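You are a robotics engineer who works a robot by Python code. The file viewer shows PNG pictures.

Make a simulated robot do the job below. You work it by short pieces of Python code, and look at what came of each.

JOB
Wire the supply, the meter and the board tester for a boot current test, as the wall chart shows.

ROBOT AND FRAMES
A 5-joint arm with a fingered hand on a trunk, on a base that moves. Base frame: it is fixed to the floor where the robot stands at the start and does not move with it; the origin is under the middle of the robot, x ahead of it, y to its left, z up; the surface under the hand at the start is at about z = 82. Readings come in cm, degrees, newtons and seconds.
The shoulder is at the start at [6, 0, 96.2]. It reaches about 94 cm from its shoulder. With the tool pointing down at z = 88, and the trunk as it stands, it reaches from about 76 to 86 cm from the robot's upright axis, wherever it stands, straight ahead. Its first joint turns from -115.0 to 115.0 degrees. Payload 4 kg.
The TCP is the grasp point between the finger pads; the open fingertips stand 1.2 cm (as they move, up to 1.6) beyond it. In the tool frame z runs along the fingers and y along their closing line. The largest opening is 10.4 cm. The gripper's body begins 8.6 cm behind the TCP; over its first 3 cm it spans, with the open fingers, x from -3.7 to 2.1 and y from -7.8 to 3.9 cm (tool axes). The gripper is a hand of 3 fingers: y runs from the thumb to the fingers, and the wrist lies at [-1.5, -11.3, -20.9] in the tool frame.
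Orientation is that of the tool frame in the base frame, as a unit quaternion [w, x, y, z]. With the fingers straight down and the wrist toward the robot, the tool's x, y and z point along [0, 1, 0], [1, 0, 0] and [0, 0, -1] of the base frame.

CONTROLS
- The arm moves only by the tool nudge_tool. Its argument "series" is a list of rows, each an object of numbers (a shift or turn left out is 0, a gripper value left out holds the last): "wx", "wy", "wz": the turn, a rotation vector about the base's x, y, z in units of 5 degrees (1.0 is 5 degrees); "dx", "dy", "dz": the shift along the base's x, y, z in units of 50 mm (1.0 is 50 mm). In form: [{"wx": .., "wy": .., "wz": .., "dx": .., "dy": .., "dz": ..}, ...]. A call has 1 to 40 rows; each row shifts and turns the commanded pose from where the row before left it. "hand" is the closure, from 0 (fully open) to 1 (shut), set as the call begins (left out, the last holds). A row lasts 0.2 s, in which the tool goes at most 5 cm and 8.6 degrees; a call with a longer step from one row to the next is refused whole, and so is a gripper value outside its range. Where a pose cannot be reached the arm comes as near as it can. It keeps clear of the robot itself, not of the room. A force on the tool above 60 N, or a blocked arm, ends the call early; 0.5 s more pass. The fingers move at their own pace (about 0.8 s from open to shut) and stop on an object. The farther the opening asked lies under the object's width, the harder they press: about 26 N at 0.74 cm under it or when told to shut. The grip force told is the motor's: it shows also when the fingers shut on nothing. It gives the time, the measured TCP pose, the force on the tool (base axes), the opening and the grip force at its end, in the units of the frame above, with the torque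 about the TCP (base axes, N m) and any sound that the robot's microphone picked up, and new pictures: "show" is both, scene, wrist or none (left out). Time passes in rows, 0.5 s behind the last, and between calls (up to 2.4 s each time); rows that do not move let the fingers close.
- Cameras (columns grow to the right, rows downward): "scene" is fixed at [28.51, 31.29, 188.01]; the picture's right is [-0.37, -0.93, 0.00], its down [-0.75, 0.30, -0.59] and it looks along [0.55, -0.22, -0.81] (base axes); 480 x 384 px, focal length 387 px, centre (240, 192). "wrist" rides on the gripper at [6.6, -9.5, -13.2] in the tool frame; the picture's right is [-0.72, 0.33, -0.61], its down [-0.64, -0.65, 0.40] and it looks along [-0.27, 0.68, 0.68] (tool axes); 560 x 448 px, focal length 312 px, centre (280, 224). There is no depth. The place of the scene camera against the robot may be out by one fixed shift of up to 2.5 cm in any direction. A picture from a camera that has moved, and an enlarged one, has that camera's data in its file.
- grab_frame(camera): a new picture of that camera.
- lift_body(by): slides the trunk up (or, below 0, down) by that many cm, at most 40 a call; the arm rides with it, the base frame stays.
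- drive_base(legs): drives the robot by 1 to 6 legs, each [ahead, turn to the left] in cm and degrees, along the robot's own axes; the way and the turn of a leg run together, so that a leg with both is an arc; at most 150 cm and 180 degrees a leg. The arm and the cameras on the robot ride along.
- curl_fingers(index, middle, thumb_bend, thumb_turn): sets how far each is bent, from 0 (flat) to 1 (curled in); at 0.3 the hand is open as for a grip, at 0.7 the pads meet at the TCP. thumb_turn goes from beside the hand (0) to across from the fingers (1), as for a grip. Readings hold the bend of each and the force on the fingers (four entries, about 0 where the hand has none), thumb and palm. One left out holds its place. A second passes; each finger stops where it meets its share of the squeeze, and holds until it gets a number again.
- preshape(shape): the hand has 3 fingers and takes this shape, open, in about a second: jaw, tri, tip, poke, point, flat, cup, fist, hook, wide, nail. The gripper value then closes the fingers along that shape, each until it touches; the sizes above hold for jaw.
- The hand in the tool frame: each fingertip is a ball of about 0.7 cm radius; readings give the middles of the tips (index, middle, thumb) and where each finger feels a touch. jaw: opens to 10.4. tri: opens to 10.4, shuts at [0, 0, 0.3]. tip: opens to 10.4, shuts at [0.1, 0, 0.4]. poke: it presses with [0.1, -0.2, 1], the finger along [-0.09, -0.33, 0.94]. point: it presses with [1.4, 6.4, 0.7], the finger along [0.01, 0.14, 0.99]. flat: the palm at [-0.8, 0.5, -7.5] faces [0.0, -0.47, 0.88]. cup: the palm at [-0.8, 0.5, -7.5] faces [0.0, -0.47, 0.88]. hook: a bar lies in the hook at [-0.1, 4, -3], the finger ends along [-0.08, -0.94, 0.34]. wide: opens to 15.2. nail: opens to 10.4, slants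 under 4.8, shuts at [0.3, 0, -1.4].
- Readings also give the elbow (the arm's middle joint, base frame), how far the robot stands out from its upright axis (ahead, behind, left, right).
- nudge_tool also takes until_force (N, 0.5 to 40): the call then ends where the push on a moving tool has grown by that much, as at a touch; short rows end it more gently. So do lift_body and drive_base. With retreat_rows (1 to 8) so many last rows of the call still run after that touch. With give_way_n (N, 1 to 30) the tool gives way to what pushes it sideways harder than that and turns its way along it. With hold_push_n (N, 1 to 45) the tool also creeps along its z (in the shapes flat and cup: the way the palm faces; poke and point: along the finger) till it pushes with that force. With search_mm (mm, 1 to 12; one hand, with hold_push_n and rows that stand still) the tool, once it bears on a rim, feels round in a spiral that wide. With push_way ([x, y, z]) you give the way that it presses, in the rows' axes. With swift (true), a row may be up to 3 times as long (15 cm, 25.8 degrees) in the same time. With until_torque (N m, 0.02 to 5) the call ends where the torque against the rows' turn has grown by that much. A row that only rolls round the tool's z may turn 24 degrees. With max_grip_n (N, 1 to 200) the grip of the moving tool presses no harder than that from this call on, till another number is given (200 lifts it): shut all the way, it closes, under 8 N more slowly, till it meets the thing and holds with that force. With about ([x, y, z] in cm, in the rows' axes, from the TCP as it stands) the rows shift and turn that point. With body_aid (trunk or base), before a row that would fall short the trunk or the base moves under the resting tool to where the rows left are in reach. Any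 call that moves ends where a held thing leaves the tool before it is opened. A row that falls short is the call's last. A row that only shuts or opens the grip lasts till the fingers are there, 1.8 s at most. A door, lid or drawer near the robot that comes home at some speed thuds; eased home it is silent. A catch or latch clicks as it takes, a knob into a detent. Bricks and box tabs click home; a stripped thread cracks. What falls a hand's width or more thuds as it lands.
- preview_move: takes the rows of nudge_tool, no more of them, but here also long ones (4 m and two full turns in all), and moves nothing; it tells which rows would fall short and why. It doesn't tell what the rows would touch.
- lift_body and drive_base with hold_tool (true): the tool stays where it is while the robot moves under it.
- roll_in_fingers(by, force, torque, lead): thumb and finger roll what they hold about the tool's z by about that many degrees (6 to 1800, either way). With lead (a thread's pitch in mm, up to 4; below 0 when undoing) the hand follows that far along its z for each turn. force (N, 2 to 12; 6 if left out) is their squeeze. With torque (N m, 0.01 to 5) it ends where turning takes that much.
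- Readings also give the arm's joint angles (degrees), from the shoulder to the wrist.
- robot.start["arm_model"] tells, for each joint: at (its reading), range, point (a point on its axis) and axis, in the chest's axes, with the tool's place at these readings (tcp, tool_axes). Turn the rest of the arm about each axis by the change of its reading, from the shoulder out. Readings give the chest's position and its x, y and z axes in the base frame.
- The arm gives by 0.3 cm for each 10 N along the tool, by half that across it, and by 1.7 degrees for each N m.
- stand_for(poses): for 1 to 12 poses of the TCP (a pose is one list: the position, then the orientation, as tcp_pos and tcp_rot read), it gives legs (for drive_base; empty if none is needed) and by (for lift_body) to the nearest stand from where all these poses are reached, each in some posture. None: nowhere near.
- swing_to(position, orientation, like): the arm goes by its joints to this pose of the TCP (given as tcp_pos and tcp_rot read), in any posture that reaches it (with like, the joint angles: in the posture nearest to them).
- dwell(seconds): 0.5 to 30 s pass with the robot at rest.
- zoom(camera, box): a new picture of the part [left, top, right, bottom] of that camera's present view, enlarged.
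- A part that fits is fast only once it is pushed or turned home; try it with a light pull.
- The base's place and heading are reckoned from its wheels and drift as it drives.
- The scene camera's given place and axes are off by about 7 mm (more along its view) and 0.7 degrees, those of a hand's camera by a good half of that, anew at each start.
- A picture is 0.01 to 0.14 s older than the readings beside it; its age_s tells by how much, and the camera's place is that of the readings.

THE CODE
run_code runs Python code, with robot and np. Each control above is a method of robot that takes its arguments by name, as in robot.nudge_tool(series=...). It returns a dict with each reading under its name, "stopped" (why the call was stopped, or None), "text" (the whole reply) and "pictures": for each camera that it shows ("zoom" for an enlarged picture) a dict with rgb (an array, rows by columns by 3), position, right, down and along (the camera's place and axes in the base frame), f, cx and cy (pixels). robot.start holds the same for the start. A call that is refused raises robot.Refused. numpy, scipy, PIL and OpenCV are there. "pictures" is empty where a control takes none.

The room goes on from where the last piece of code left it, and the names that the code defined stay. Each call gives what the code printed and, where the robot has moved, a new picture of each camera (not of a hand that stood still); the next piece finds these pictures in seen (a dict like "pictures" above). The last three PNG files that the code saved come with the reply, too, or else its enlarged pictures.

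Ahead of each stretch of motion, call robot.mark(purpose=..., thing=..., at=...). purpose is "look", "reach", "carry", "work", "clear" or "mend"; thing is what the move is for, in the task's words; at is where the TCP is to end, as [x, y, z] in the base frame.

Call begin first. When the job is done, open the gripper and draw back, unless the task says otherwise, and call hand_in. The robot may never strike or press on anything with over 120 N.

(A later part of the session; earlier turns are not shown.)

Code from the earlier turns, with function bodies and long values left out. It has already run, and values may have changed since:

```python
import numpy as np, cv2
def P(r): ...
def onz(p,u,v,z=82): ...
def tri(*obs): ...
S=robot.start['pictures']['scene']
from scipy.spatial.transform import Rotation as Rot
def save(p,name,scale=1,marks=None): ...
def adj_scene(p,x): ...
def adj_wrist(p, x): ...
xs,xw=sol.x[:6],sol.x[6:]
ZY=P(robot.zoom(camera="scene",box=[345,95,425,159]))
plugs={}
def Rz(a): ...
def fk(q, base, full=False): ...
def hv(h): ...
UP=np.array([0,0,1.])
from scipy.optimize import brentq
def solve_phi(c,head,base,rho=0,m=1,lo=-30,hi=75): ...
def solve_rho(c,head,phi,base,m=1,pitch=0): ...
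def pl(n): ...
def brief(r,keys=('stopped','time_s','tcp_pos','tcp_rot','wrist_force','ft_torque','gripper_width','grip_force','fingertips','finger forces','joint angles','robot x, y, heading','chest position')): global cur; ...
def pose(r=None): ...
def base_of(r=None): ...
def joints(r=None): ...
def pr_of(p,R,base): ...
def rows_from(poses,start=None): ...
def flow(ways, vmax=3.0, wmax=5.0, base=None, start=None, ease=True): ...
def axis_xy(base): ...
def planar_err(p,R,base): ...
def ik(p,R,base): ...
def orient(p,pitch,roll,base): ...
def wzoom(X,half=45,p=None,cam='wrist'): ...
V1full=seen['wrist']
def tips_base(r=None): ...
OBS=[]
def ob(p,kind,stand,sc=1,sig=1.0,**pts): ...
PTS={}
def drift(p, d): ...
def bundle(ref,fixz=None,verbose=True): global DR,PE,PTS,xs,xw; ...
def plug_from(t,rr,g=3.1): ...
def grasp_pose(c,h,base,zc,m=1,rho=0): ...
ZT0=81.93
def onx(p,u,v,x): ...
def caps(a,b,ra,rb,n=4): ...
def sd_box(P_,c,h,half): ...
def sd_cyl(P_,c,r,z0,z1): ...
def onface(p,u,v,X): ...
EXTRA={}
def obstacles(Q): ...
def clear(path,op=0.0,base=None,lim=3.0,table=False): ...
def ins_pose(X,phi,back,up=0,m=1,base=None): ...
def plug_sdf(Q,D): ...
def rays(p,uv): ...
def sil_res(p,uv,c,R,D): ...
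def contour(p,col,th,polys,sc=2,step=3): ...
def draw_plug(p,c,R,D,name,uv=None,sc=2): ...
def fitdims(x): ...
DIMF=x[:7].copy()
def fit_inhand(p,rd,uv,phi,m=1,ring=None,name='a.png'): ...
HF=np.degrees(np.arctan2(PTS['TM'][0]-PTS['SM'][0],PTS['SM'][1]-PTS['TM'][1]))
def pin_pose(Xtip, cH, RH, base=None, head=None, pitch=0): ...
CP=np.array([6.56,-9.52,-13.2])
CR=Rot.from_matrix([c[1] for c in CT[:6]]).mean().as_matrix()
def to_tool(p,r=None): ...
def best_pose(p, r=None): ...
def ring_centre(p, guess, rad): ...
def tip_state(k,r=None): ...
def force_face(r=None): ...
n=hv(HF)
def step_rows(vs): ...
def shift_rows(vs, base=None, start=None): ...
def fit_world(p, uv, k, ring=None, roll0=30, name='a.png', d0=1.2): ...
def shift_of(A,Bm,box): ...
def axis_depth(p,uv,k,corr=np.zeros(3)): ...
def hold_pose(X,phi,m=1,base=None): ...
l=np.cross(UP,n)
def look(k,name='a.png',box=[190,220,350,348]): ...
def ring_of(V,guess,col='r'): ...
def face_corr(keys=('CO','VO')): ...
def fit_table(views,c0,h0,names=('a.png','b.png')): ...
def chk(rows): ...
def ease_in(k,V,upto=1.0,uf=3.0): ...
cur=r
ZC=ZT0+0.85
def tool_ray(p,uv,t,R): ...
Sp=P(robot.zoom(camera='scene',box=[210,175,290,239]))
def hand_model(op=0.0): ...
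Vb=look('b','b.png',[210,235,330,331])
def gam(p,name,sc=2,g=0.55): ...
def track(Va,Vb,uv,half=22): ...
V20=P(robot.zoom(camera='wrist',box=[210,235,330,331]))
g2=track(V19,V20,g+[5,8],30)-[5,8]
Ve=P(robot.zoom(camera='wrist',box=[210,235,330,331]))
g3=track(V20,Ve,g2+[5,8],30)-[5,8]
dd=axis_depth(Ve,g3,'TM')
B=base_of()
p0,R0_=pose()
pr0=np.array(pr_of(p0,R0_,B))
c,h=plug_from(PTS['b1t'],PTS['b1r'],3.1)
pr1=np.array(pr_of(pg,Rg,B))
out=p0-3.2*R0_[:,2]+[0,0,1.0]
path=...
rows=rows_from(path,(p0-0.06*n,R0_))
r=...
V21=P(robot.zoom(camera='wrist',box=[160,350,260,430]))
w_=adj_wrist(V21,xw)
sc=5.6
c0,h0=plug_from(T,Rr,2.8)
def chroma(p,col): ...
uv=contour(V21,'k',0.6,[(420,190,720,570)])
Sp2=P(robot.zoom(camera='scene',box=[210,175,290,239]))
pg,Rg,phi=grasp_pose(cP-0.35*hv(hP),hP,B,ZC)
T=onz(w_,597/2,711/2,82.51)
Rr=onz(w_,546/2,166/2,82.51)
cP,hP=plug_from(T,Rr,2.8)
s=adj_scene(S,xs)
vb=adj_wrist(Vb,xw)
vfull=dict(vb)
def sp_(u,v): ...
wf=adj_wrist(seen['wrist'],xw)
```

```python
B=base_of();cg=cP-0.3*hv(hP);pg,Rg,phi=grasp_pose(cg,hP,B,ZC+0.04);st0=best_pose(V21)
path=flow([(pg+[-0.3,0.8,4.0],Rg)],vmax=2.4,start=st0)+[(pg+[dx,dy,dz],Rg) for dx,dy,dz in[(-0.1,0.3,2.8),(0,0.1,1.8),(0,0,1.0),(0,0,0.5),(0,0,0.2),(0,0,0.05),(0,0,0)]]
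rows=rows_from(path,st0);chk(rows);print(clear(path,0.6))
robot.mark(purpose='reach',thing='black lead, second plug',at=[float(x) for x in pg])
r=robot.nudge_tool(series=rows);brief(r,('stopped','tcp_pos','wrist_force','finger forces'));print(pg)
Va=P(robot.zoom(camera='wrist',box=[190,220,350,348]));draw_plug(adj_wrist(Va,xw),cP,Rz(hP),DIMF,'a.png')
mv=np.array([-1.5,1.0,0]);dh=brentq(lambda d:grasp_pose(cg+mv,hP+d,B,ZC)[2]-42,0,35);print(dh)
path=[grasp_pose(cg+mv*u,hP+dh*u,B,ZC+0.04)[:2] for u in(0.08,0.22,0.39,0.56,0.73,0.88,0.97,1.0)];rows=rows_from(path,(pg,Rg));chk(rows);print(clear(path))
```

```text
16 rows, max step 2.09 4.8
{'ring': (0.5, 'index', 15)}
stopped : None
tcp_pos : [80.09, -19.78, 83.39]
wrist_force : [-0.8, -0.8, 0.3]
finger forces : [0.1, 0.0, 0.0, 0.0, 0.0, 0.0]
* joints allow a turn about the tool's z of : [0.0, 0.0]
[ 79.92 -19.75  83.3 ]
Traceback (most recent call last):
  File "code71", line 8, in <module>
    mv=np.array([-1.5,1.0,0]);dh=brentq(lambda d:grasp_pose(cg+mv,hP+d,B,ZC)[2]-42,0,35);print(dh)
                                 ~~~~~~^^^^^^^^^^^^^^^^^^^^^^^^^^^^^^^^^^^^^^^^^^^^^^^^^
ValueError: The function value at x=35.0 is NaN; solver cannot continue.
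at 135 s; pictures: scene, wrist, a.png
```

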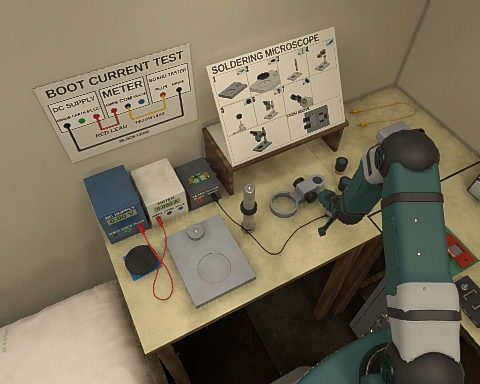

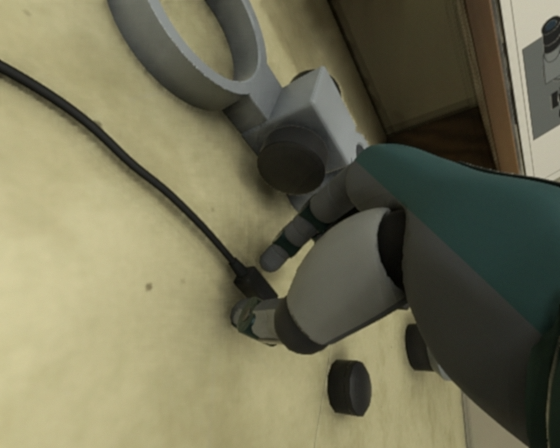

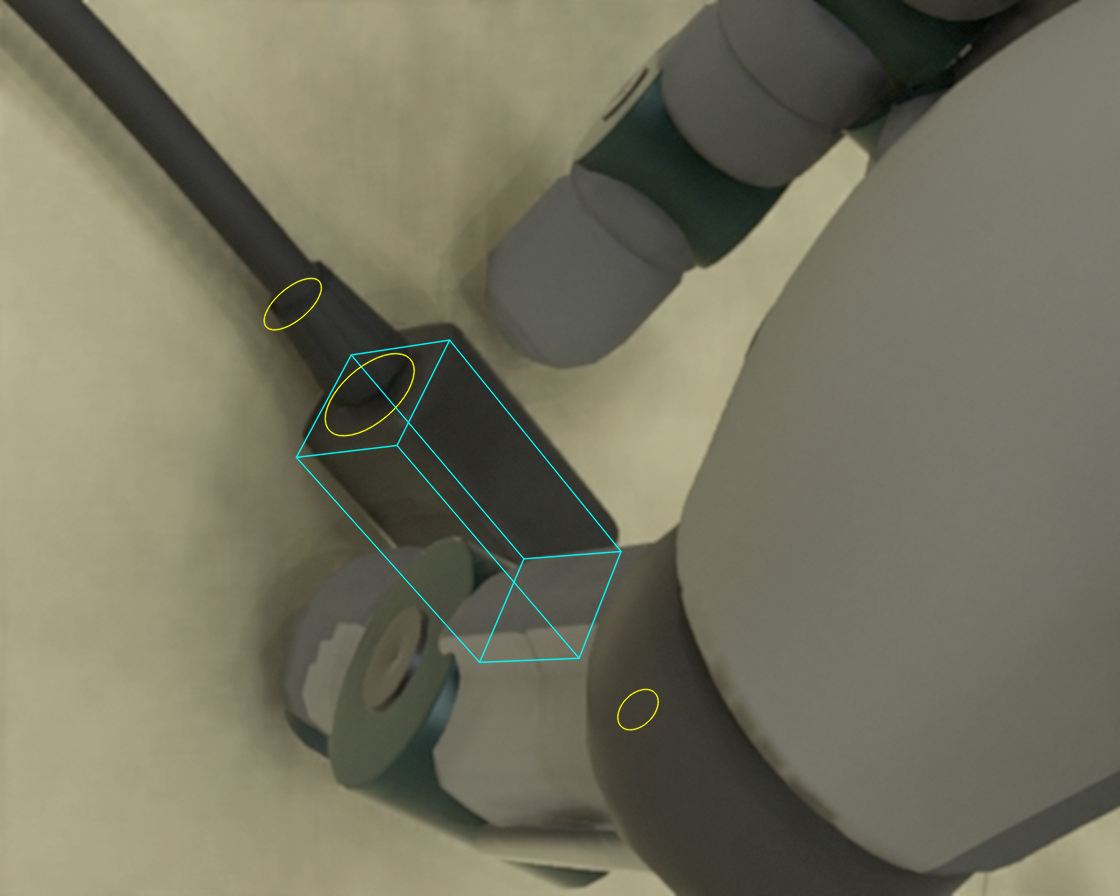

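```python
dh=brentq(lambda d:grasp_pose(cg+mv,hP+d,B,ZC)[2]-42,0,25);print(dh)
path=[grasp_pose(cg+mv*u,hP+dh*u,B,ZC+0.04)[:2] for u in(0.08,0.22,0.39,0.56,0.73,0.88,0.97,1.0)];rows=rows_from(path,(pg,Rg));chk(rows);print(clear(path))
r=robot.nudge_tool(series=[dict(dz=-0.012)],hand=1.0,max_grip_n=3.5);brief(r,('stopped','tcp_pos','wrist_force','finger forces','gripper_width','fingertips'))
robot.mark(purpose='work',thing='black lead, second plug: set its angle in the pinch',at=[float(x) for x in path[-1][0]])
r=robot.nudge_tool(series=rows);brief(r,('stopped','tcp_pos','wrist_force','finger forces','gripper_width','fingertips'));print(path[-1][0]);CMD=path[-1]
Vb=P(robot.zoom(camera='wrist',box=[210,235,330,331]));Vbcur=cur
draw_plug(adj_wrist(Vb,xw),np.r_[(cg+mv+0.3*hv(hP+dh))[:2],ZT0+0.58],Rz(hP+dh),DIMF,'b.png');
```

```text
22.22278878095714
8 rows, max step 0.35 5.78
{'ring': (1.0, 'index', 0)}
stopped : None
tcp_pos : [79.94, -19.8, 83.28]
wrist_force : [0.0, -0.2, 0.5]
finger forces : [3.0, 0.1, 0.0, 0.0, 2.9, 0.0]
gripper_width : 0.93
fingertips : [[0.14, 1.1, 0.49], [-0.93, -0.4, -5.12], [0.07, -1.28, 0.19]]
* touch : [[0.12, 0.59, 0.36], None, [0.06, -0.6, 0.25]]
* joints allow a turn about the tool's z of : [0.0, 0.0]
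stopped : None
tcp_pos : [78.33, -18.54, 83.12]
wrist_force : [0.9, 0.0, 1.7]
finger forces : [2.0, 0.1, 0.1, 0.0, 1.9, 0.1]
gripper_width : 0.78
fingertips : [[0.07, 0.92, 0.41], [-0.91, -0.45, -5.3], [-0.04, -1.05, 0.22]]
* touch : [[0.15, 0.58, 0.35], None, [-0.06, -0.68, 0.35]]
* joints allow a turn about the tool's z of : [0.0, 0.0]
[ 78.29 -18.57  83.19]
at 138 s; pictures: scene, wrist, b.png
```

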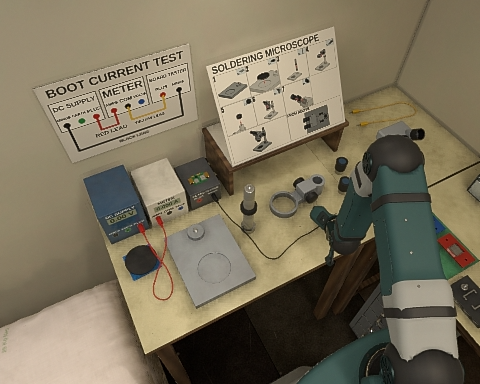

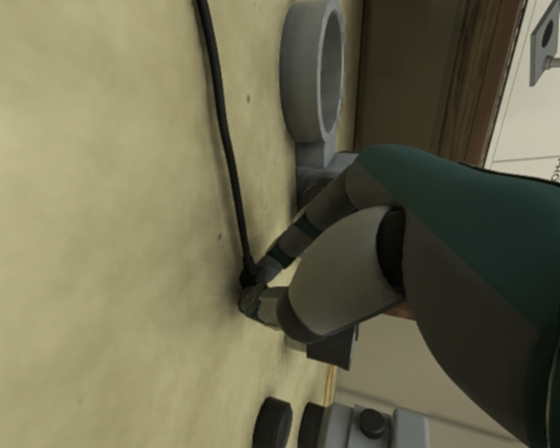

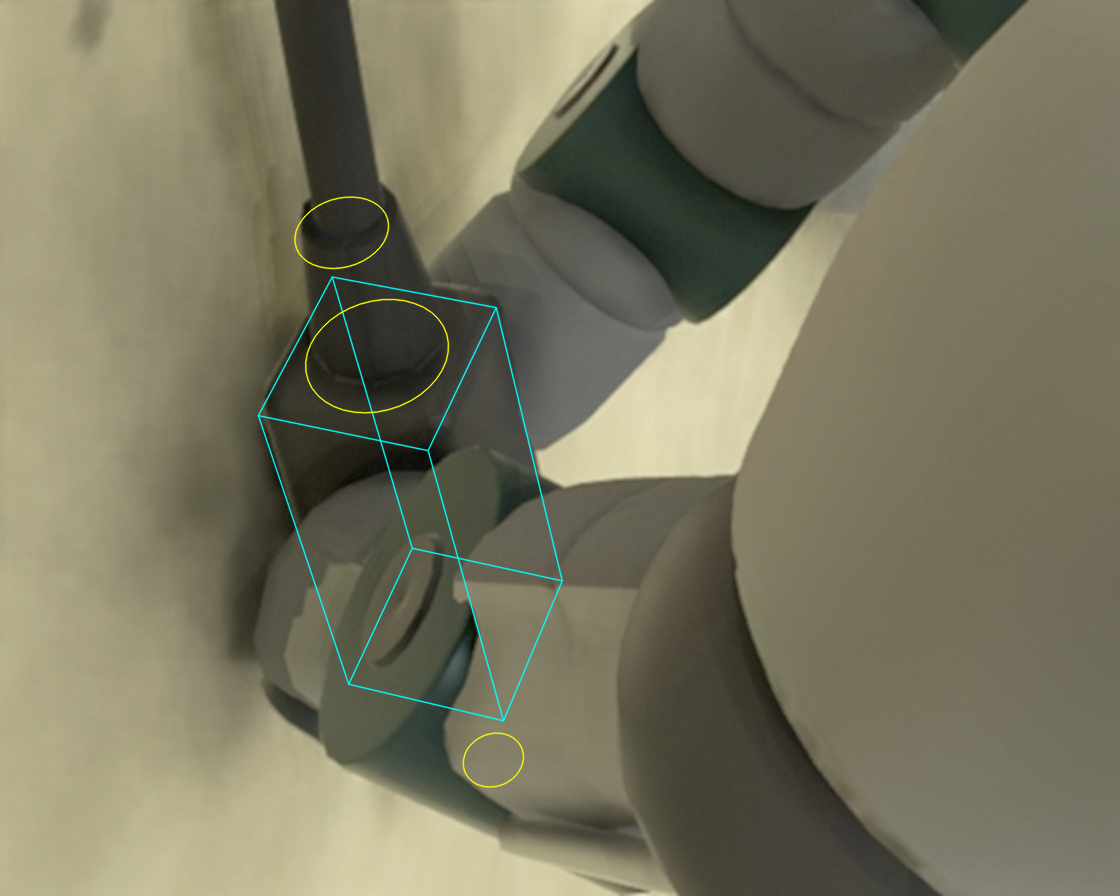

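```python
PHI=42
r=robot.nudge_tool(series=[dict(dz=0.01),dict(),dict()],hand=1.0,max_grip_n=200);brief(r,('stopped','tcp_pos','wrist_force','finger forces','gripper_width','fingertips'))
p0,R0_=CMD[0]+[0,0,-0.01],CMD[1];pr0=np.array(pr_of(p0,R0_,B));hov=ins_pose(PTS['SM']+0.0*l,PHI,3.5,6.5);pr1=np.array(pr_of(*hov,B))
path=flow([(p0+[-0.5,0.5,3.5],pr0),(np.array([74.5,-4,95.5]),pr0*0.65+pr1*0.35),(np.array([74,16,99.]),pr0*0.25+pr1*0.75),(np.array([80,36,97.]),pr1),hov],vmax=2.8,wmax=5,start=(p0,R0_));rows=rows_from(path,(p0,R0_));chk(rows)
cl=clear(path,lim=5);print(cl);pv=robot.preview_move(series=rows)['text'];print(pv)
if r['gripper_width']>0.2 and 'every row' in pv and cl.get('post',(9,))[0]>2:
    robot.mark(purpose='carry',thing='black lead, second plug to supply MINUS',at=[float(x) for x in ins_pose(PTS['SM'],PHI,0)[0]])
    r=robot.nudge_tool(series=rows);brief(r);print(hov[0])
    V22=P(robot.zoom(camera='wrist',box=[210,235,330,331]));gam(V22,'a.png');V22cur=cur;Vf=P(robot.grab_frame(camera='wrist'))
    V22b=wzoom(PTS['SM']+[0,-2,0],60,adj_wrist(Vf,xw));save(adj_wrist(V22b,xw),'b.png',2,[PTS[k] for k in('SM','EA')])
```

```text
stopped : None
tcp_pos : [78.32, -18.54, 83.1]
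wrist_force : [-0.6, -0.3, 0.2]
finger forces : [23.4, 0.0, 0.0, 0.0, 23.3, 0.0]
gripper_width : 0.5
fingertips : [[0.11, 0.79, 0.22], [-0.91, -0.3, -5.75], [0.0, -0.9, 0.22]]
* mean force : [0.31, -0.26, 0.49]
* touch : [[0.15, 0.59, 0.34], None, [0.05, -0.62, 0.19]]
* joints allow a turn about the tool's z of : [0.0, 0.0]
33 rows, max step 2.89 4.74
{'supply': (4.5, 'thumb', 32), 'ring': (3.2, 'middle', 0)}
every row is in reach
fingertips at the last pose, as now bent (base frame): [[90.4, 45.2, 92.4], [87.0, 45.7, 97.6], [90.6, 43.7, 93.1]]
stopped : None
time_s : 146.2
tcp_pos : [90.3, 44.56, 92.96]
tcp_rot : [0.36, -0.112, 0.912, -0.161]
wrist_force : [-0.1, 0.4, 0.2]
ft_torque : [-0.03, 0.0, 0.0]
gripper_width : 0.51
grip_force : 25.5
fingertips : [[0.11, 0.79, 0.22], [-0.93, -0.25, -5.73], [0.14, -0.87, 0.21]]
finger forces : [24.4, 0.0, 0.1, 0.0, 24.5, 0.0]
joint angles : [-32.6, 64.7, 0.0, 67.6, 0.0, 8.5, -79.4]
robot x, y, heading : [23.91, 0.98, 4.9]
chest position : [23.74, 0.98, 122.67]
* touch : [[0.11, 0.53, 0.39], None, [0.1, -0.6, 0.16]]
* joints allow a turn about the tool's z of : [0.0, 0.0]
[90.26 44.55 92.91]
at 147 s; pictures: scene, wrist, a.png, b.png
```

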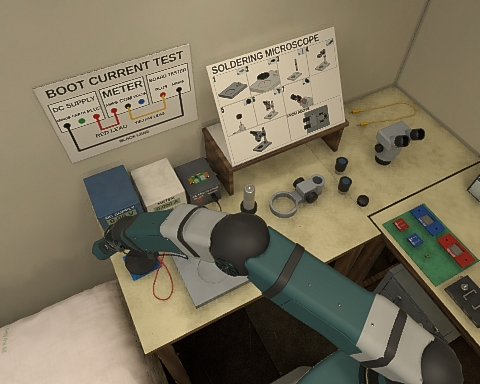

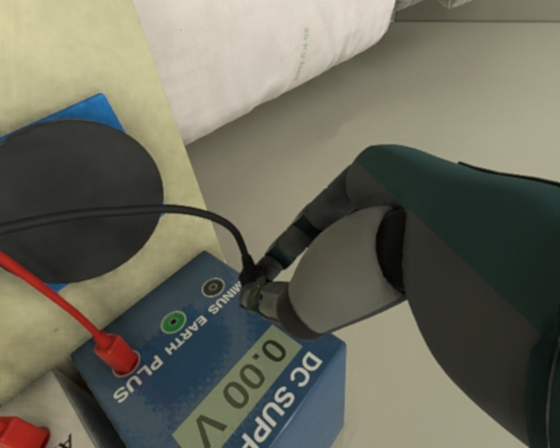

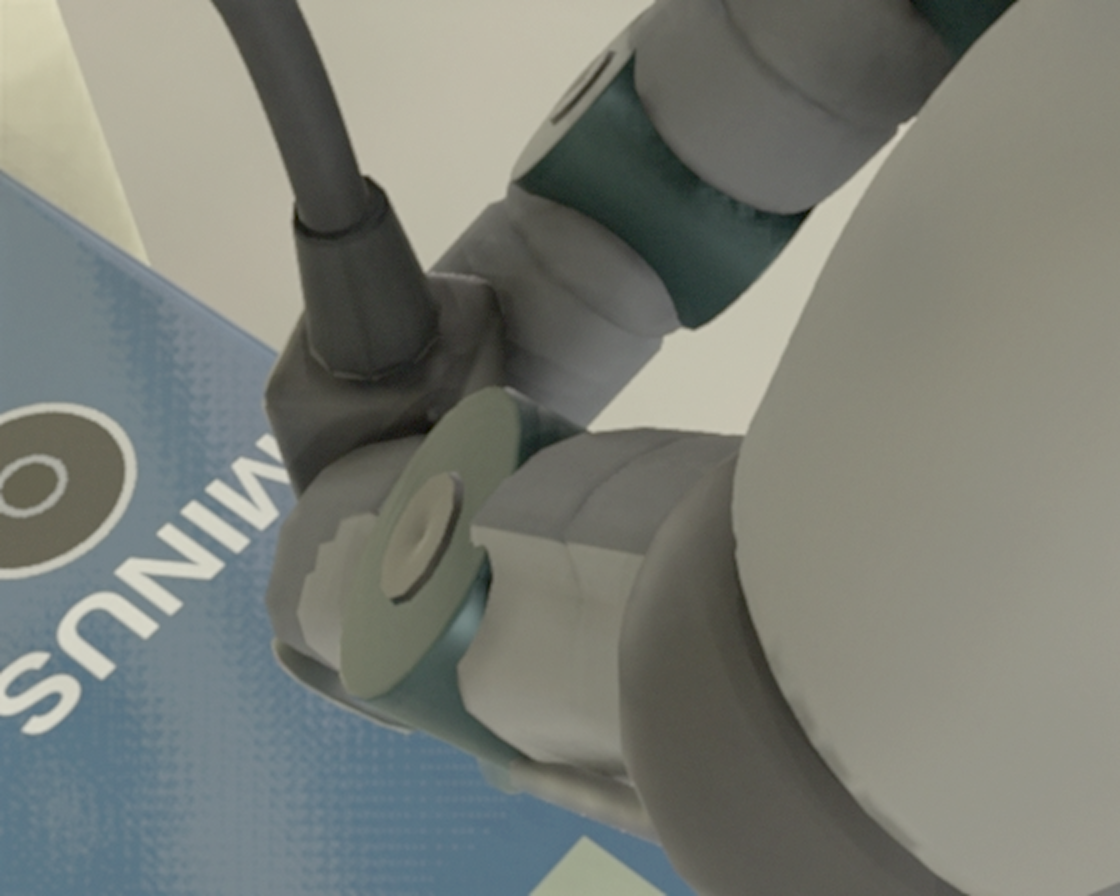

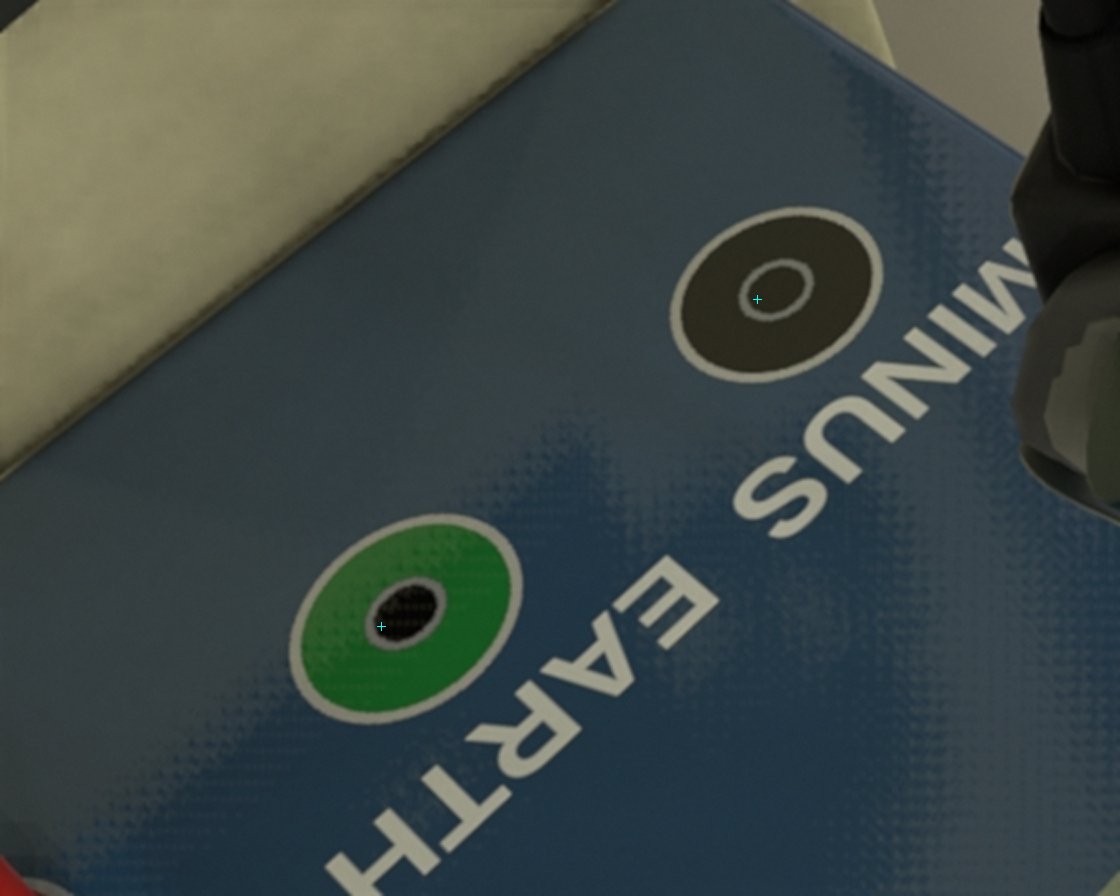

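```python
ob(V22b,'w',1,2,1.0,SM=(776,290),EA=(406,614))
s_=bundle(1,fixz=ZT0+0.58,verbose=False);print({k:PTS[k] for k in('CO','SM','EA','TP','TM')},PE['SM'])
def seen_pose(p,r=None):
    # TCP pose from this picture's camera place as the adjustment corrected it, blended with the reading
    keys=list(dict.fromkeys(tuple(np.round(o[1]['position'],2)) for o in OBS if o[4]=='w'));ns=len({o[5] for o in OBS if o[4]=='w'})-1
    i=12+3*ns+6*keys.index(tuple(np.round(p['position'],2)));q=adj_wrist(p,BX[i:i+6]);print('view correction',BX[i:i+6])
    C=np.stack([q['right'],q['down'],q['along']],1);u,_,v=np.linalg.svd(C@CR.T);R2=u@v;t2=q['position']-R2@CP;t,R=pose(r);print('camera says',t2,'reading',t)
    return 0.75*t2+0.25*t,Rot.from_matrix([R2,R]).mean([0.75,0.25]).as_matrix()
BX=s_.x;st0=seen_pose(V22)
uv=np.array([(297,228),(301,260),(305,295),(299,322),(283,352),(269,383),(267,402),(273,430),(286,465),(298,492),(382,193),(396,219),(411,249),(422,272),(440,274),(465,276),(486,282),(496,298),(500,315)])/2
cH,RH=fit_inhand(V22,V22cur,uv,PHI,ring=np.array([338,207])/2,name='a.png')
def ease_in(k,st0,upto=1.3,side=0.0):
    n=hv(HF);l=np.cross(UP,n)
    way=[pin_pose(PTS[k]-1.5*n+UP*0.8+side*l,cH,RH),pin_pose(PTS[k]-0.6*n,cH,RH)]
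    path=flow(way,vmax=0.55,start=st0,ease=False)+[pin_pose(PTS[k]+d*n,cH,RH) for d in np.arange(-0.45,upto,0.11)]
    rows=rows_from(path,st0);chk(rows);print(clear(path+[pin_pose(PTS[k]+1.9*n,cH,RH)],table=True),ik(*pin_pose(PTS[k]+2.7*n,cH,RH),base_of()))
    return rows,pin_pose(PTS[k]+1.6*n,cH,RH)[0]
rows,end=ease_in('SM',st0)
```

```text
scene [-0.04  1.31 -0.63  0.03  0.28 -0.3 ] wrist [ 0.48  0.08  0.12 -0.07  0.09  0.14] +- [0.08 0.08 0.1  0.14 0.12 0.11] drift {0: array([0.62, 0.07, 0.02])} rms 0.35 max 1.6
{'CO': array([97.58, 27.89, 86.01]), 'SM': array([95.97, 44.99, 86.02]), 'EA': array([96.33, 41.22, 86.01]), 'TP': array([98.49, 17.72, 86.02]), 'TM': array([98.97, 12.96, 86.02])} [0.11 0.1  0.12]
view correction [-0.04  0.02 -0.02 -0.06 -0.11  0.02]
camera says [90.4  44.54 92.87] reading [90.3  44.56 92.96]
centre [ 0.11 -0.04  0.89] roll,pitch,yaw [-3.99 -1.45 -1.06] +- [0.04 0.06 0.08 3.28 0.97 1.25] axis [-0.76 -0.02  0.65] tip [-2.17 -0.09  2.84] rms 0.3
29 rows, max step 0.63 0.37
{'supply': (0.4, 'thumb', 29), 'disc': (2.3, 'thumb', 12)} (array([-31.02,  84.61,  36.8 ,  22.37, -81.66]), 0.001)
at 147 s; pictures: a.png
```

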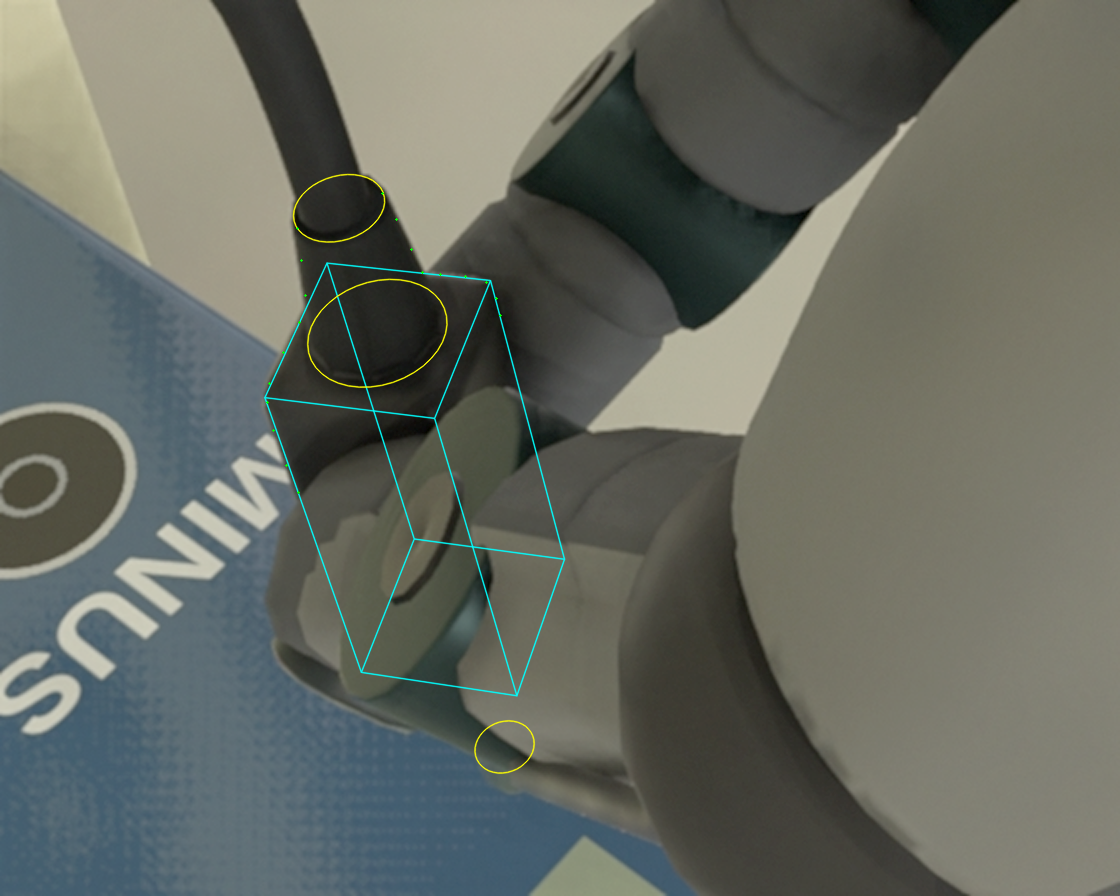

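```python
robot.mark(purpose='work',thing='black lead, second plug into supply MINUS',at=[float(x) for x in end])
r=robot.nudge_tool(series=rows,until_force=5);brief(r);print(tip_state('SM'),force_face())
V23=P(robot.zoom(camera='wrist',box=[210,235,330,331]));draw_plug(to_tool(V23),cH,RH,DIMF,'a.png')
g=track(V22,V23,np.array([338,207])/2+[5,8],30)-[5,8];dd=axis_depth(V23,g,'SM');print(g*2,dd)
```

```text
stopped : None
time_s : 152.7
tcp_pos : [93.42, 45.11, 86.68]
tcp_rot : [0.345, -0.121, 0.914, -0.177]
wrist_force : [-5.2, 0.6, -0.3]
ft_torque : [0.0, 0.03, 0.03]
gripper_width : 0.51
grip_force : 26.1
fingertips : [[0.11, 0.79, 0.22], [-0.93, -0.25, -5.73], [-0.01, -0.92, 0.16]]
finger forces : [25.0, 0.0, 0.0, 0.1, 24.2, 0.0]
joint angles : [-31.6, 79.7, 0.0, 46.8, 0.0, 17.0, -80.7]
robot x, y, heading : [23.9, 0.98, 4.9]
chest position : [23.64, 1.07, 122.62]
* touch : [[0.11, 0.56, 0.3], None, [0.13, -0.64, 0.17]]
* joints allow a turn about the tool's z of : [0.0, 0.0]
tip depth 0.97 left 0.01 up -0.01 | yaw -0.3 pitch -0.0 [-5.12  1.09 -0.3 ]
[344. 213.] (np.float64(1.04), array([-0.02,  0.17,  0.1 ]))
at 153 s; pictures: scene, wrist, a.png
```

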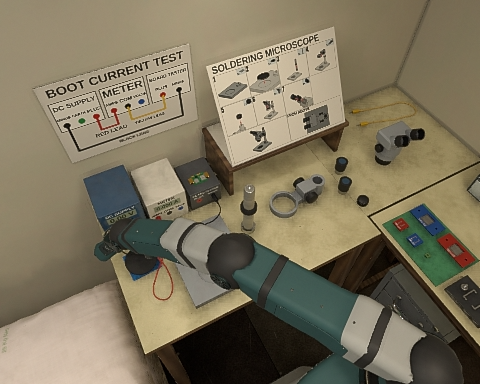

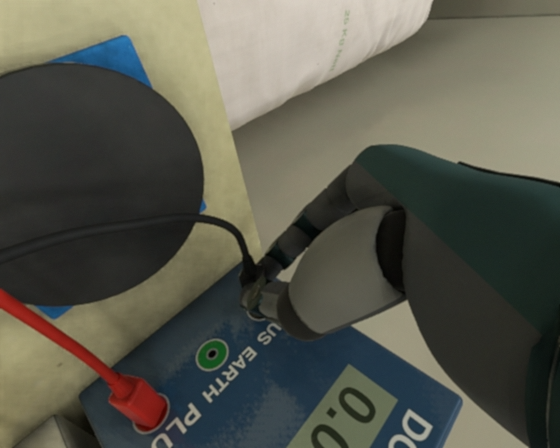

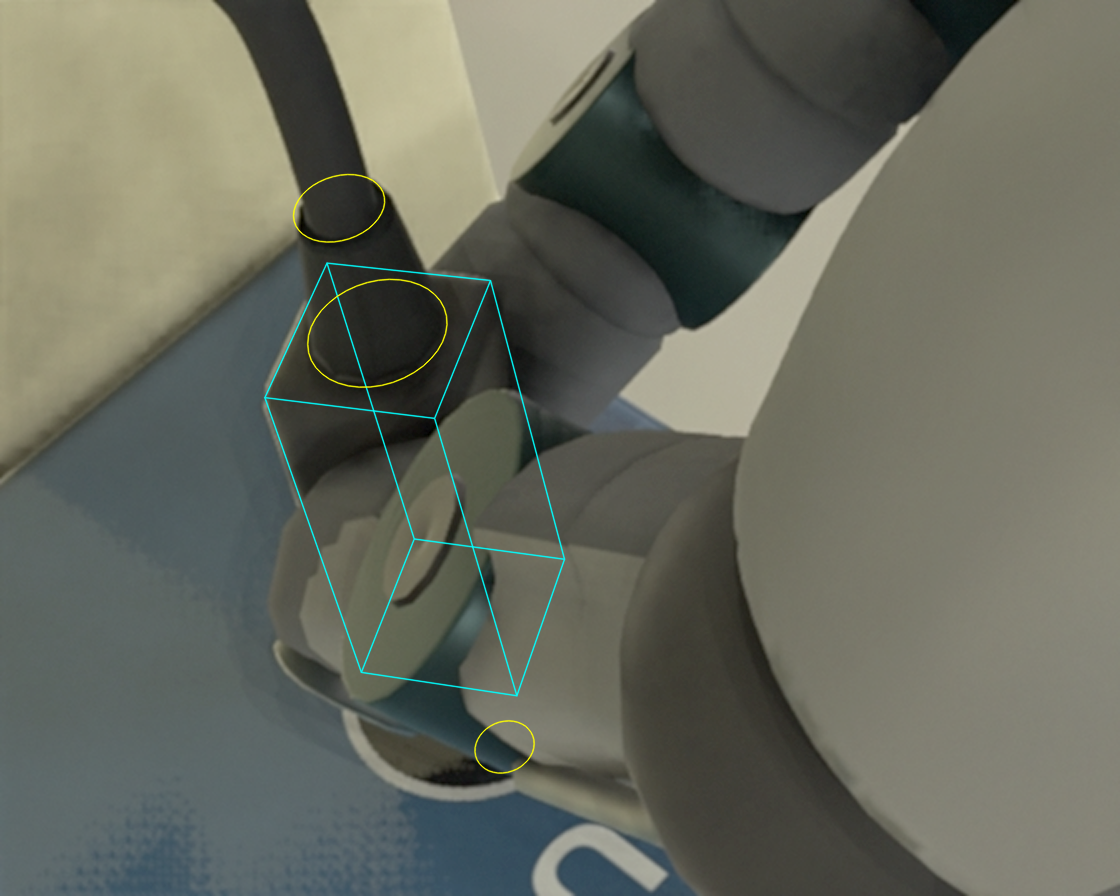

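```python
r=robot.nudge_tool(series=step_rows([(0.02*UP)]*4)+[dict()]*4,hold_push_n=20,push_way=[float(x) for x in n]);brief(r,('stopped','tcp_pos','wrist_force','ft_torque','finger forces','grip_force','fingertips'));print(force_face(),tip_state('SM'))
V24=P(robot.zoom(camera='wrist',box=[210,235,330,331]));draw_plug(to_tool(V24),cH,RH,DIMF,'a.png')
g2=track(V23,V24,g+[5,8],30)-[5,8];print(g2*2,axis_depth(V24,g2,'SM'))
```

```text
stopped : None
tcp_pos : [94.2, 45.37, 86.81]
wrist_force : [-13.3, -1.2, -0.9]
ft_torque : [-0.06, 0.05, 0.03]
finger forces : [25.2, 0.0, 0.0, 0.0, 25.4, 0.1]
grip_force : 26.1
fingertips : [[0.11, 0.79, 0.22], [-0.93, -0.25, -5.73], [0.29, -0.74, 0.1]]
* mean force : [-12.65, -1.12, -0.33]
* touch : [[0.12, 0.63, 0.27], None, [0.21, -0.61, 0.21]]
* out of reach, approached as far as the arm can : row 6 (row 6: the arm is stretched; short by 0.0 cm and 0.0 degrees)
* joints allow a turn about the tool's z of : [10.0, 0.0]
* heard : snap
[-12.7    0.08  -0.33] tip depth 1.77 left 0.21 up 0.11 | yaw -0.0 pitch -0.2
[324. 175.] (np.float64(1.53), array([-0.01,  0.14,  0.08]))
at 154 s; pictures: scene, wrist, a.png
```

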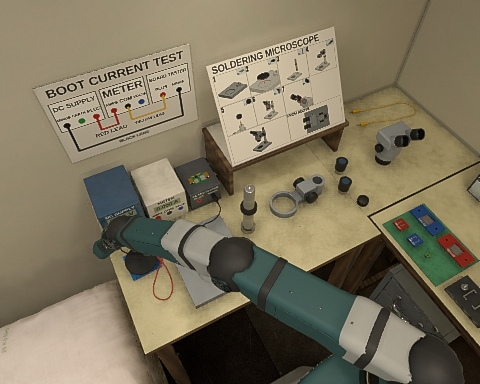

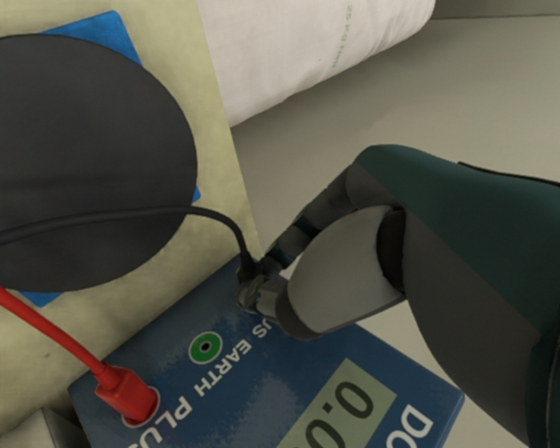

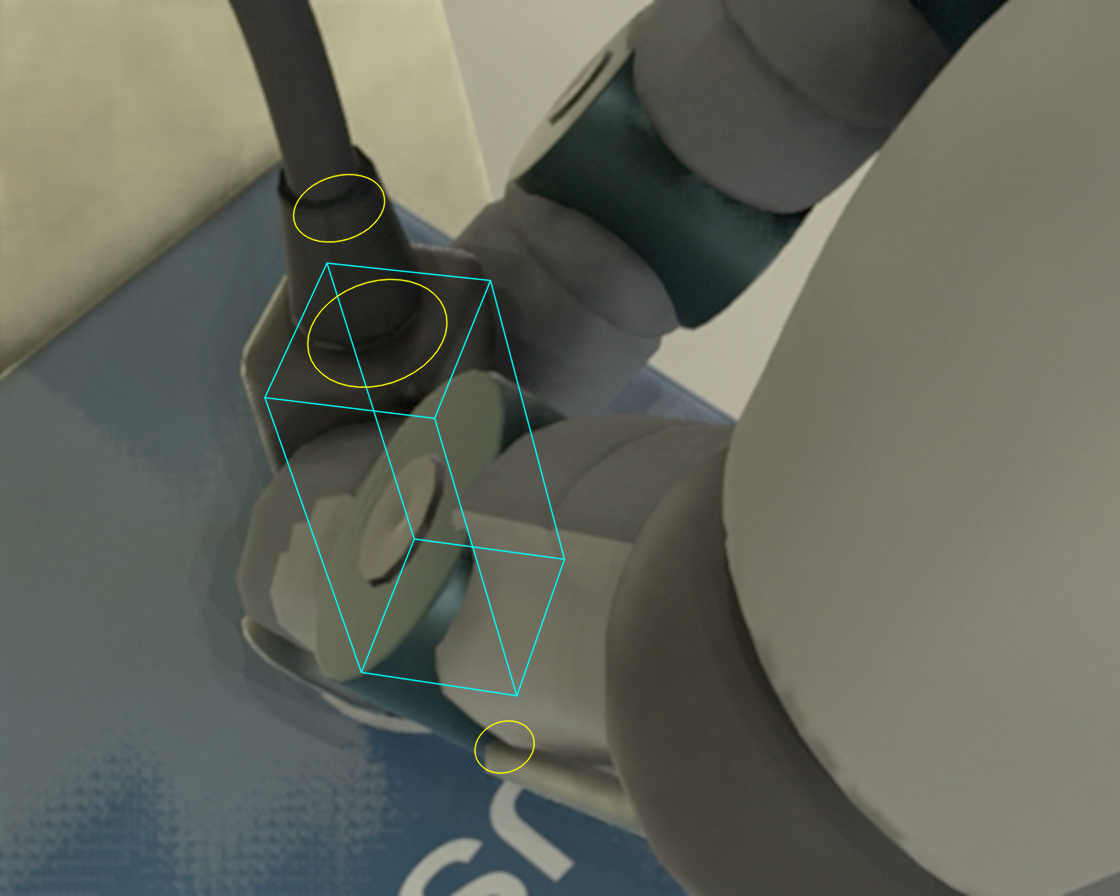

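```python
r=robot.nudge_tool(series=step_rows([-0.225*n]*4)+[dict()]*2);brief(r,('stopped','tcp_pos','stands out'));print(force_face())
Ve=P(robot.zoom(camera='wrist',box=[210,235,330,331]));g3=track(V24,Ve,g2+[5,8],30)-[5,8];dd=axis_depth(Ve,g3,'SM');print(dd)
A1=P(robot.zoom(camera="scene",box=[250,290,370,384]));gam(A1,'a.png')
A2=P(robot.zoom(camera="scene",box=[320,85,440,181]));save(A2,'b.png',2)
s=adj_scene(S,xs);zy=adj_scene(ZY,xs)
for nm,tip,rear in [('y1',(60,268),(245,232)),('y2',(180,454),(368,415))]:
    T=onz(zy,tip[0]/2.5,tip[1]/2.5,82.51);Rr=onz(zy,rear[0]/2.5,rear[1]/2.5,82.51);plugs[nm]=(T,Rr);print(nm,T,Rr,plug_from(T,Rr,2.8))
print(PTS.get('y2t'))
for z in(10,20,30): print(z,[onz(s,u,v,z) for u,v in[(270,383),(300,366),(310,366)]])
for z in(105,112): print('chest',z,[onz(s,u,v,z) for u,v in[(300,380),(350,342),(400,324),(420,324)]])
```

```text
stopped : None
tcp_pos : [93.97, 45.22, 86.76]
stands out : [75.4, 28.6, 44.7, 32.6]
* mean force : [0.4, 1.48, -2.09]
* touch : [[0.05, 0.57, 0.35], None, [0.11, -0.59, 0.22]]
* joints allow a turn about the tool's z of : [10.0, 0.0]
[ 0.54  1.44 -2.09]
(np.float64(1.68), array([-0.  ,  0.02,  0.01]))
y1 [118.55 -50.82  82.51] [117.9  -56.08  82.51] (array([118.21, -53.64,  82.51]), np.float64(82.94001120282502))
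y2 [111.43 -49.98  82.51] [110.82 -55.23  82.51] (array([111.11, -52.79,  82.51]), np.float64(83.39952064464036))
None
10 [array([51.98,  9.19, 10.  ]), array([53.13, -5.46, 10.  ]), array([51.52, -9.41, 10.  ])]
20 [array([50.66, 10.51, 20.  ]), array([51.74, -3.31, 20.  ]), array([50.22, -7.04, 20.  ])]
30 [array([49.33, 11.83, 30.  ]), array([50.35, -1.17, 30.  ]), array([48.92, -4.67, 30.  ])]
chest 105 [array([ 37.66,  16.1 , 105.  ]), array([ 40.13,   3.29, 105.  ]), array([ 39.3 ,  -8.44, 105.  ]), array([ 37.7 , -12.35, 105.  ])]
chest 112 [array([ 36.88,  17.5 , 112.  ]), array([ 39.14,   5.78, 112.  ]), array([ 38.38,  -4.95, 112.  ]), array([ 36.92,  -8.53, 112.  ])]
at 156 s; pictures: scene, wrist, a.png, b.png
```

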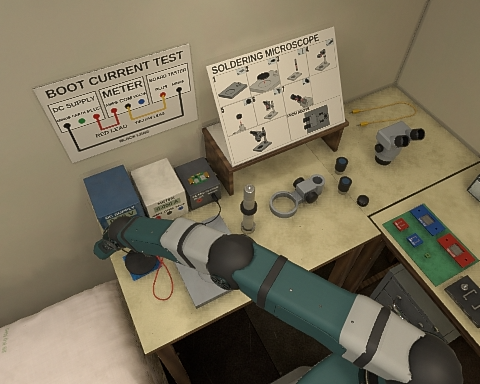

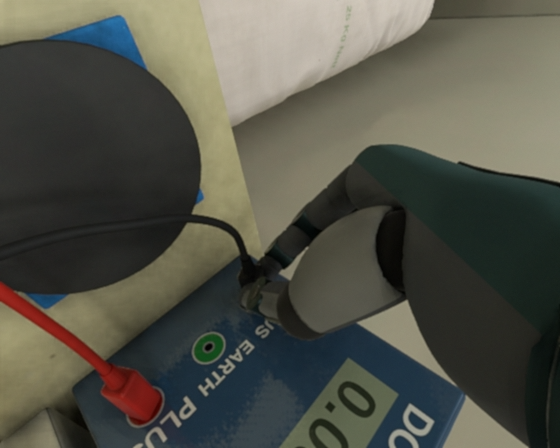

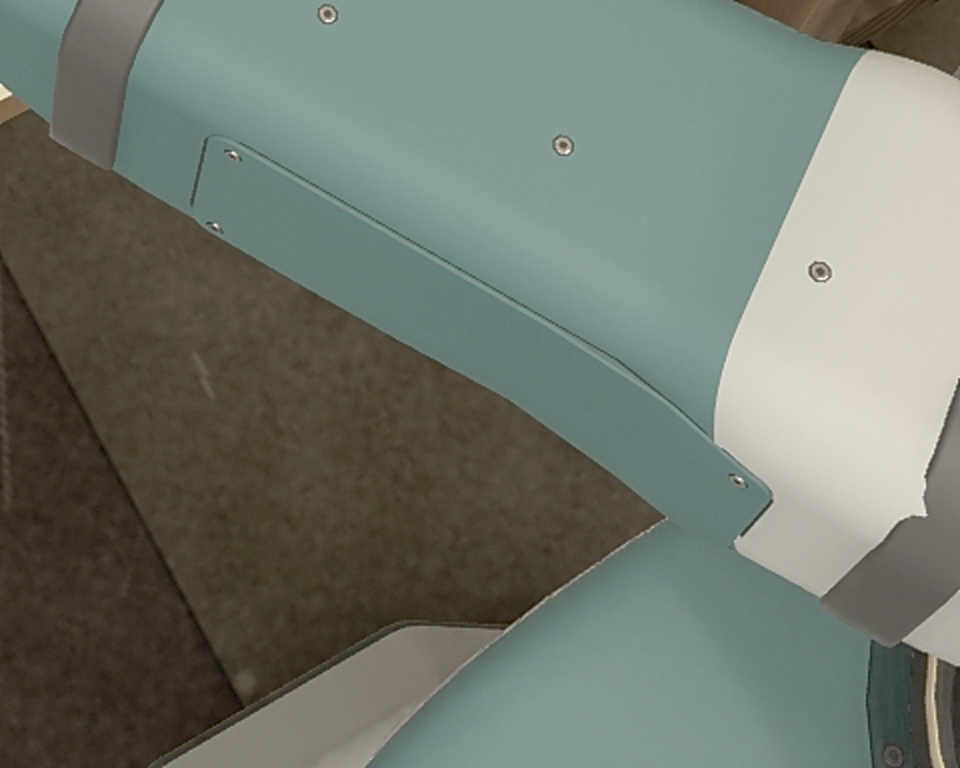

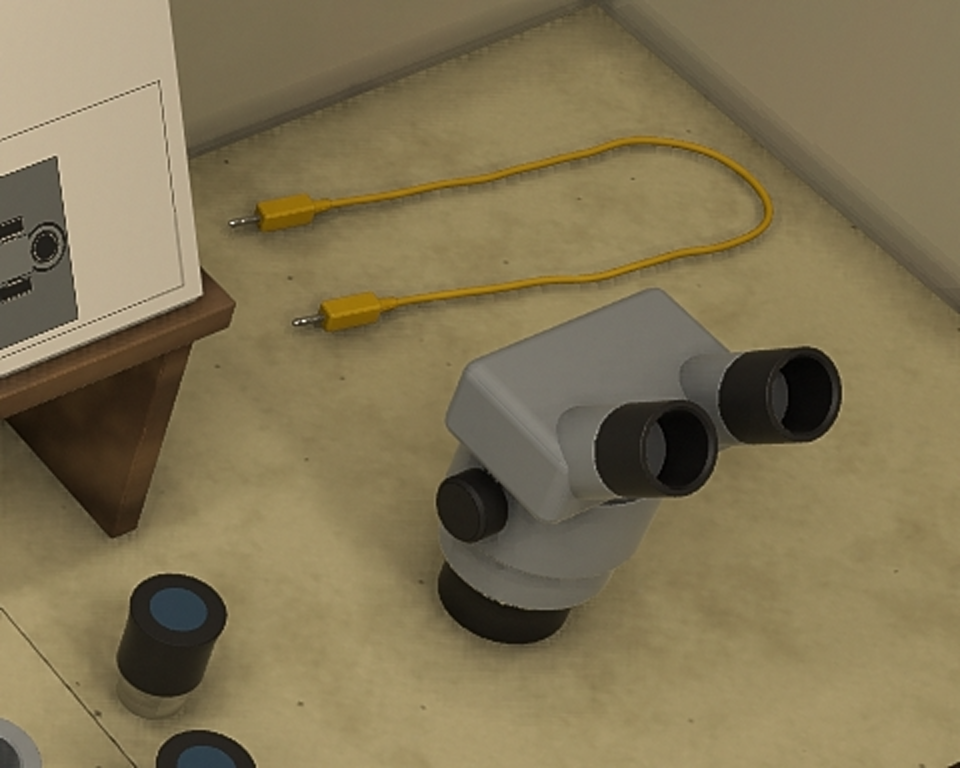

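```python
def sd_seg(Q,a,b,rad):
    a,b=np.array(a,float),np.array(b,float);t=np.clip((Q-a)@(b-a)/((b-a)@(b-a)),0,1);return np.linalg.norm(Q-a-np.outer(t,b-a),axis=1)-rad
def plug_ob(k): return lambda Q:np.minimum(sd_seg(Q,PTS[k],PTS[k]-2.3*n,0.7),sd_seg(Q,PTS[k],PTS[k]-6*n,0.35))
for k in('AM','TM'): EXTRA['plug'+k]=plug_ob(k)
a2=adj_scene(A2,xs);v22=adj_wrist(V1full,xw)
print('stand corner',onz(a2,234/2,303/2,98),'foot',onz(a2,115/2,538/2,81.93),onz(a2,138/2,528/2,81.93),'poster corner',onz(a2,202/2,293/2,98.7))
print('head',[onz(a2,u/2,v/2,97.2) for u,v in[(468,365),(660,288),(565,468)]],'eyepieces',onz(a2,178/2,609/2,87),onz(a2,152/2,692/2,81.93))
EXTRA['head']=lambda Q:np.minimum(sd_box(Q,(92.2,-48.3,89.7),5,(4.0,5.2,7.8)),np.minimum(sd_seg(Q,(89.5,-46.2,96.5),(86.7,-46.5,99.4),1.9),sd_seg(Q,(90,-52.2,96.5),(87.2,-52.6,99.6),1.9)))
EXTRA['oculars']=lambda Q:np.minimum(sd_cyl(Q,(93.5,-32.2),1.9,82,88),sd_cyl(Q,(86,-30),1.9,82,88))
EXTRA['walls']=lambda Q:np.minimum(-(Q-[125.5,-77.3,0])@hv(5.4),(Q-[125.5,-77.3,0])@hv(95.4))
for bx in(24,32):
    Bx=(bx,1.05+0.089*(bx-23.75),5.1,122.5)
    for m in(1,-1):
        for ph in(18,25,32):
            print('CO',bx,m,ph,round(solve_rho(PTS['CO']-1.8*n,HF,ph,Bx,m)),[clear([(lambda P_:(P_[0]+0.35*UP,P_[1]))(ins_pose(PTS['CO'],ph,b,m=m,base=Bx))],op,Bx,1.5) for b,op in[(2.2,0),(-0.2,0.45)]])
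    for ph in(22,28,34): print('TP',bx,ph,[clear([(lambda P_:(P_[0]+0.35*UP,P_[1]))(ins_pose(PTS['TP'],ph,b,base=Bx))],op,Bx,1.5) for b,op in[(2.2,0),(-0.2,0.45)]])
```

```text
stand corner [101.09 -36.03  98.  ] foot [103.06 -35.24  81.93] [103.2  -36.53  81.93] poster corner [101.52 -34.59  98.7 ]
head [array([ 95.04, -43.57,  97.2 ]), array([ 95.82, -53.54,  97.2 ]), array([ 88.76, -43.85,  97.2 ])] eyepieces [ 94.94 -32.4   87.  ] [ 94.59 -32.13  81.93]
CO 24 1 18 33 [{'plugAM': (0.2, 'index', 0)}, {'supply': (1.4, 'palm', 0), 'meter': (0.7, 'middle', 0), 'plugAM': (-0.5, 'index', 0)}]
CO 24 1 25 33 [{'plugAM': (0.2, 'index', 0)}, {'meter': (0.8, 'thumb', 0), 'plugAM': (-0.4, 'index', 0)}]
CO 24 1 32 32 [{'plugAM': (0.1, 'index', 0)}, {'meter': (0.8, 'thumb', 0), 'plugAM': (-0.4, 'index', 0)}]
CO 24 -1 18 42 [{'plate': (0.6, 'middle', 0)}, {'meter': (0.8, 'thumb', 0)}]
CO 24 -1 25 45 [{'plate': (0.1, 'middle', 0)}, {'meter': (0.8, 'thumb', 0)}]
CO 24 -1 32 49 [{'plate': (-0.5, 'middle', 0)}, {'meter': (0.8, 'thumb', 0), 'plate': (1.0, 'middle', 0)}]
TP 24 22 [{}, {'meter': (1.0, 'middle', 0), 'tester': (0.8, 'thumb', 0)}]
TP 24 28 [{'plate': (1.3, 'index', 0)}, {'meter': (1.4, 'middle', 0), 'tester': (0.8, 'thumb', 0)}]
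TP 24 34 [{'plate': (1.0, 'index', 0)}, {'tester': (0.8, 'thumb', 0)}]
CO 32 1 18 33 [{'plugAM': (0.2, 'index', 0)}, {'supply': (1.4, 'palm', 0), 'meter': (0.7, 'middle', 0), 'plugAM': (-0.5, 'index', 0)}]
CO 32 1 25 32 [{'plugAM': (0.2, 'index', 0)}, {'meter': (0.8, 'thumb', 0), 'plugAM': (-0.4, 'index', 0)}]
CO 32 1 32 31 [{'plugAM': (0.2, 'index', 0)}, {'meter': (0.8, 'thumb', 0), 'plugAM': (-0.3, 'index', 0)}]
CO 32 -1 18 43 [{'plate': (0.5, 'middle', 0)}, {'meter': (0.8, 'thumb', 0)}]
CO 32 -1 25 46 [{'plate': (0.0, 'middle', 0)}, {'meter': (0.8, 'thumb', 0)}]
CO 32 -1 32 50 [{'plate': (-0.5, 'middle', 0)}, {'meter': (0.8, 'thumb', 0), 'plate': (0.9, 'middle', 0)}]
TP 32 22 [{}, {'meter': (1.0, 'middle', 0), 'tester': (0.8, 'thumb', 0)}]
TP 32 28 [{'plate': (1.3, 'index', 0)}, {'meter': (1.4, 'middle', 0), 'tester': (0.8, 'thumb', 0)}]
TP 32 34 [{'plate': (1.0, 'index', 0)}, {'tester': (0.8, 'thumb', 0)}]
at 156 s; pictures: none, as the robot has not moved
```

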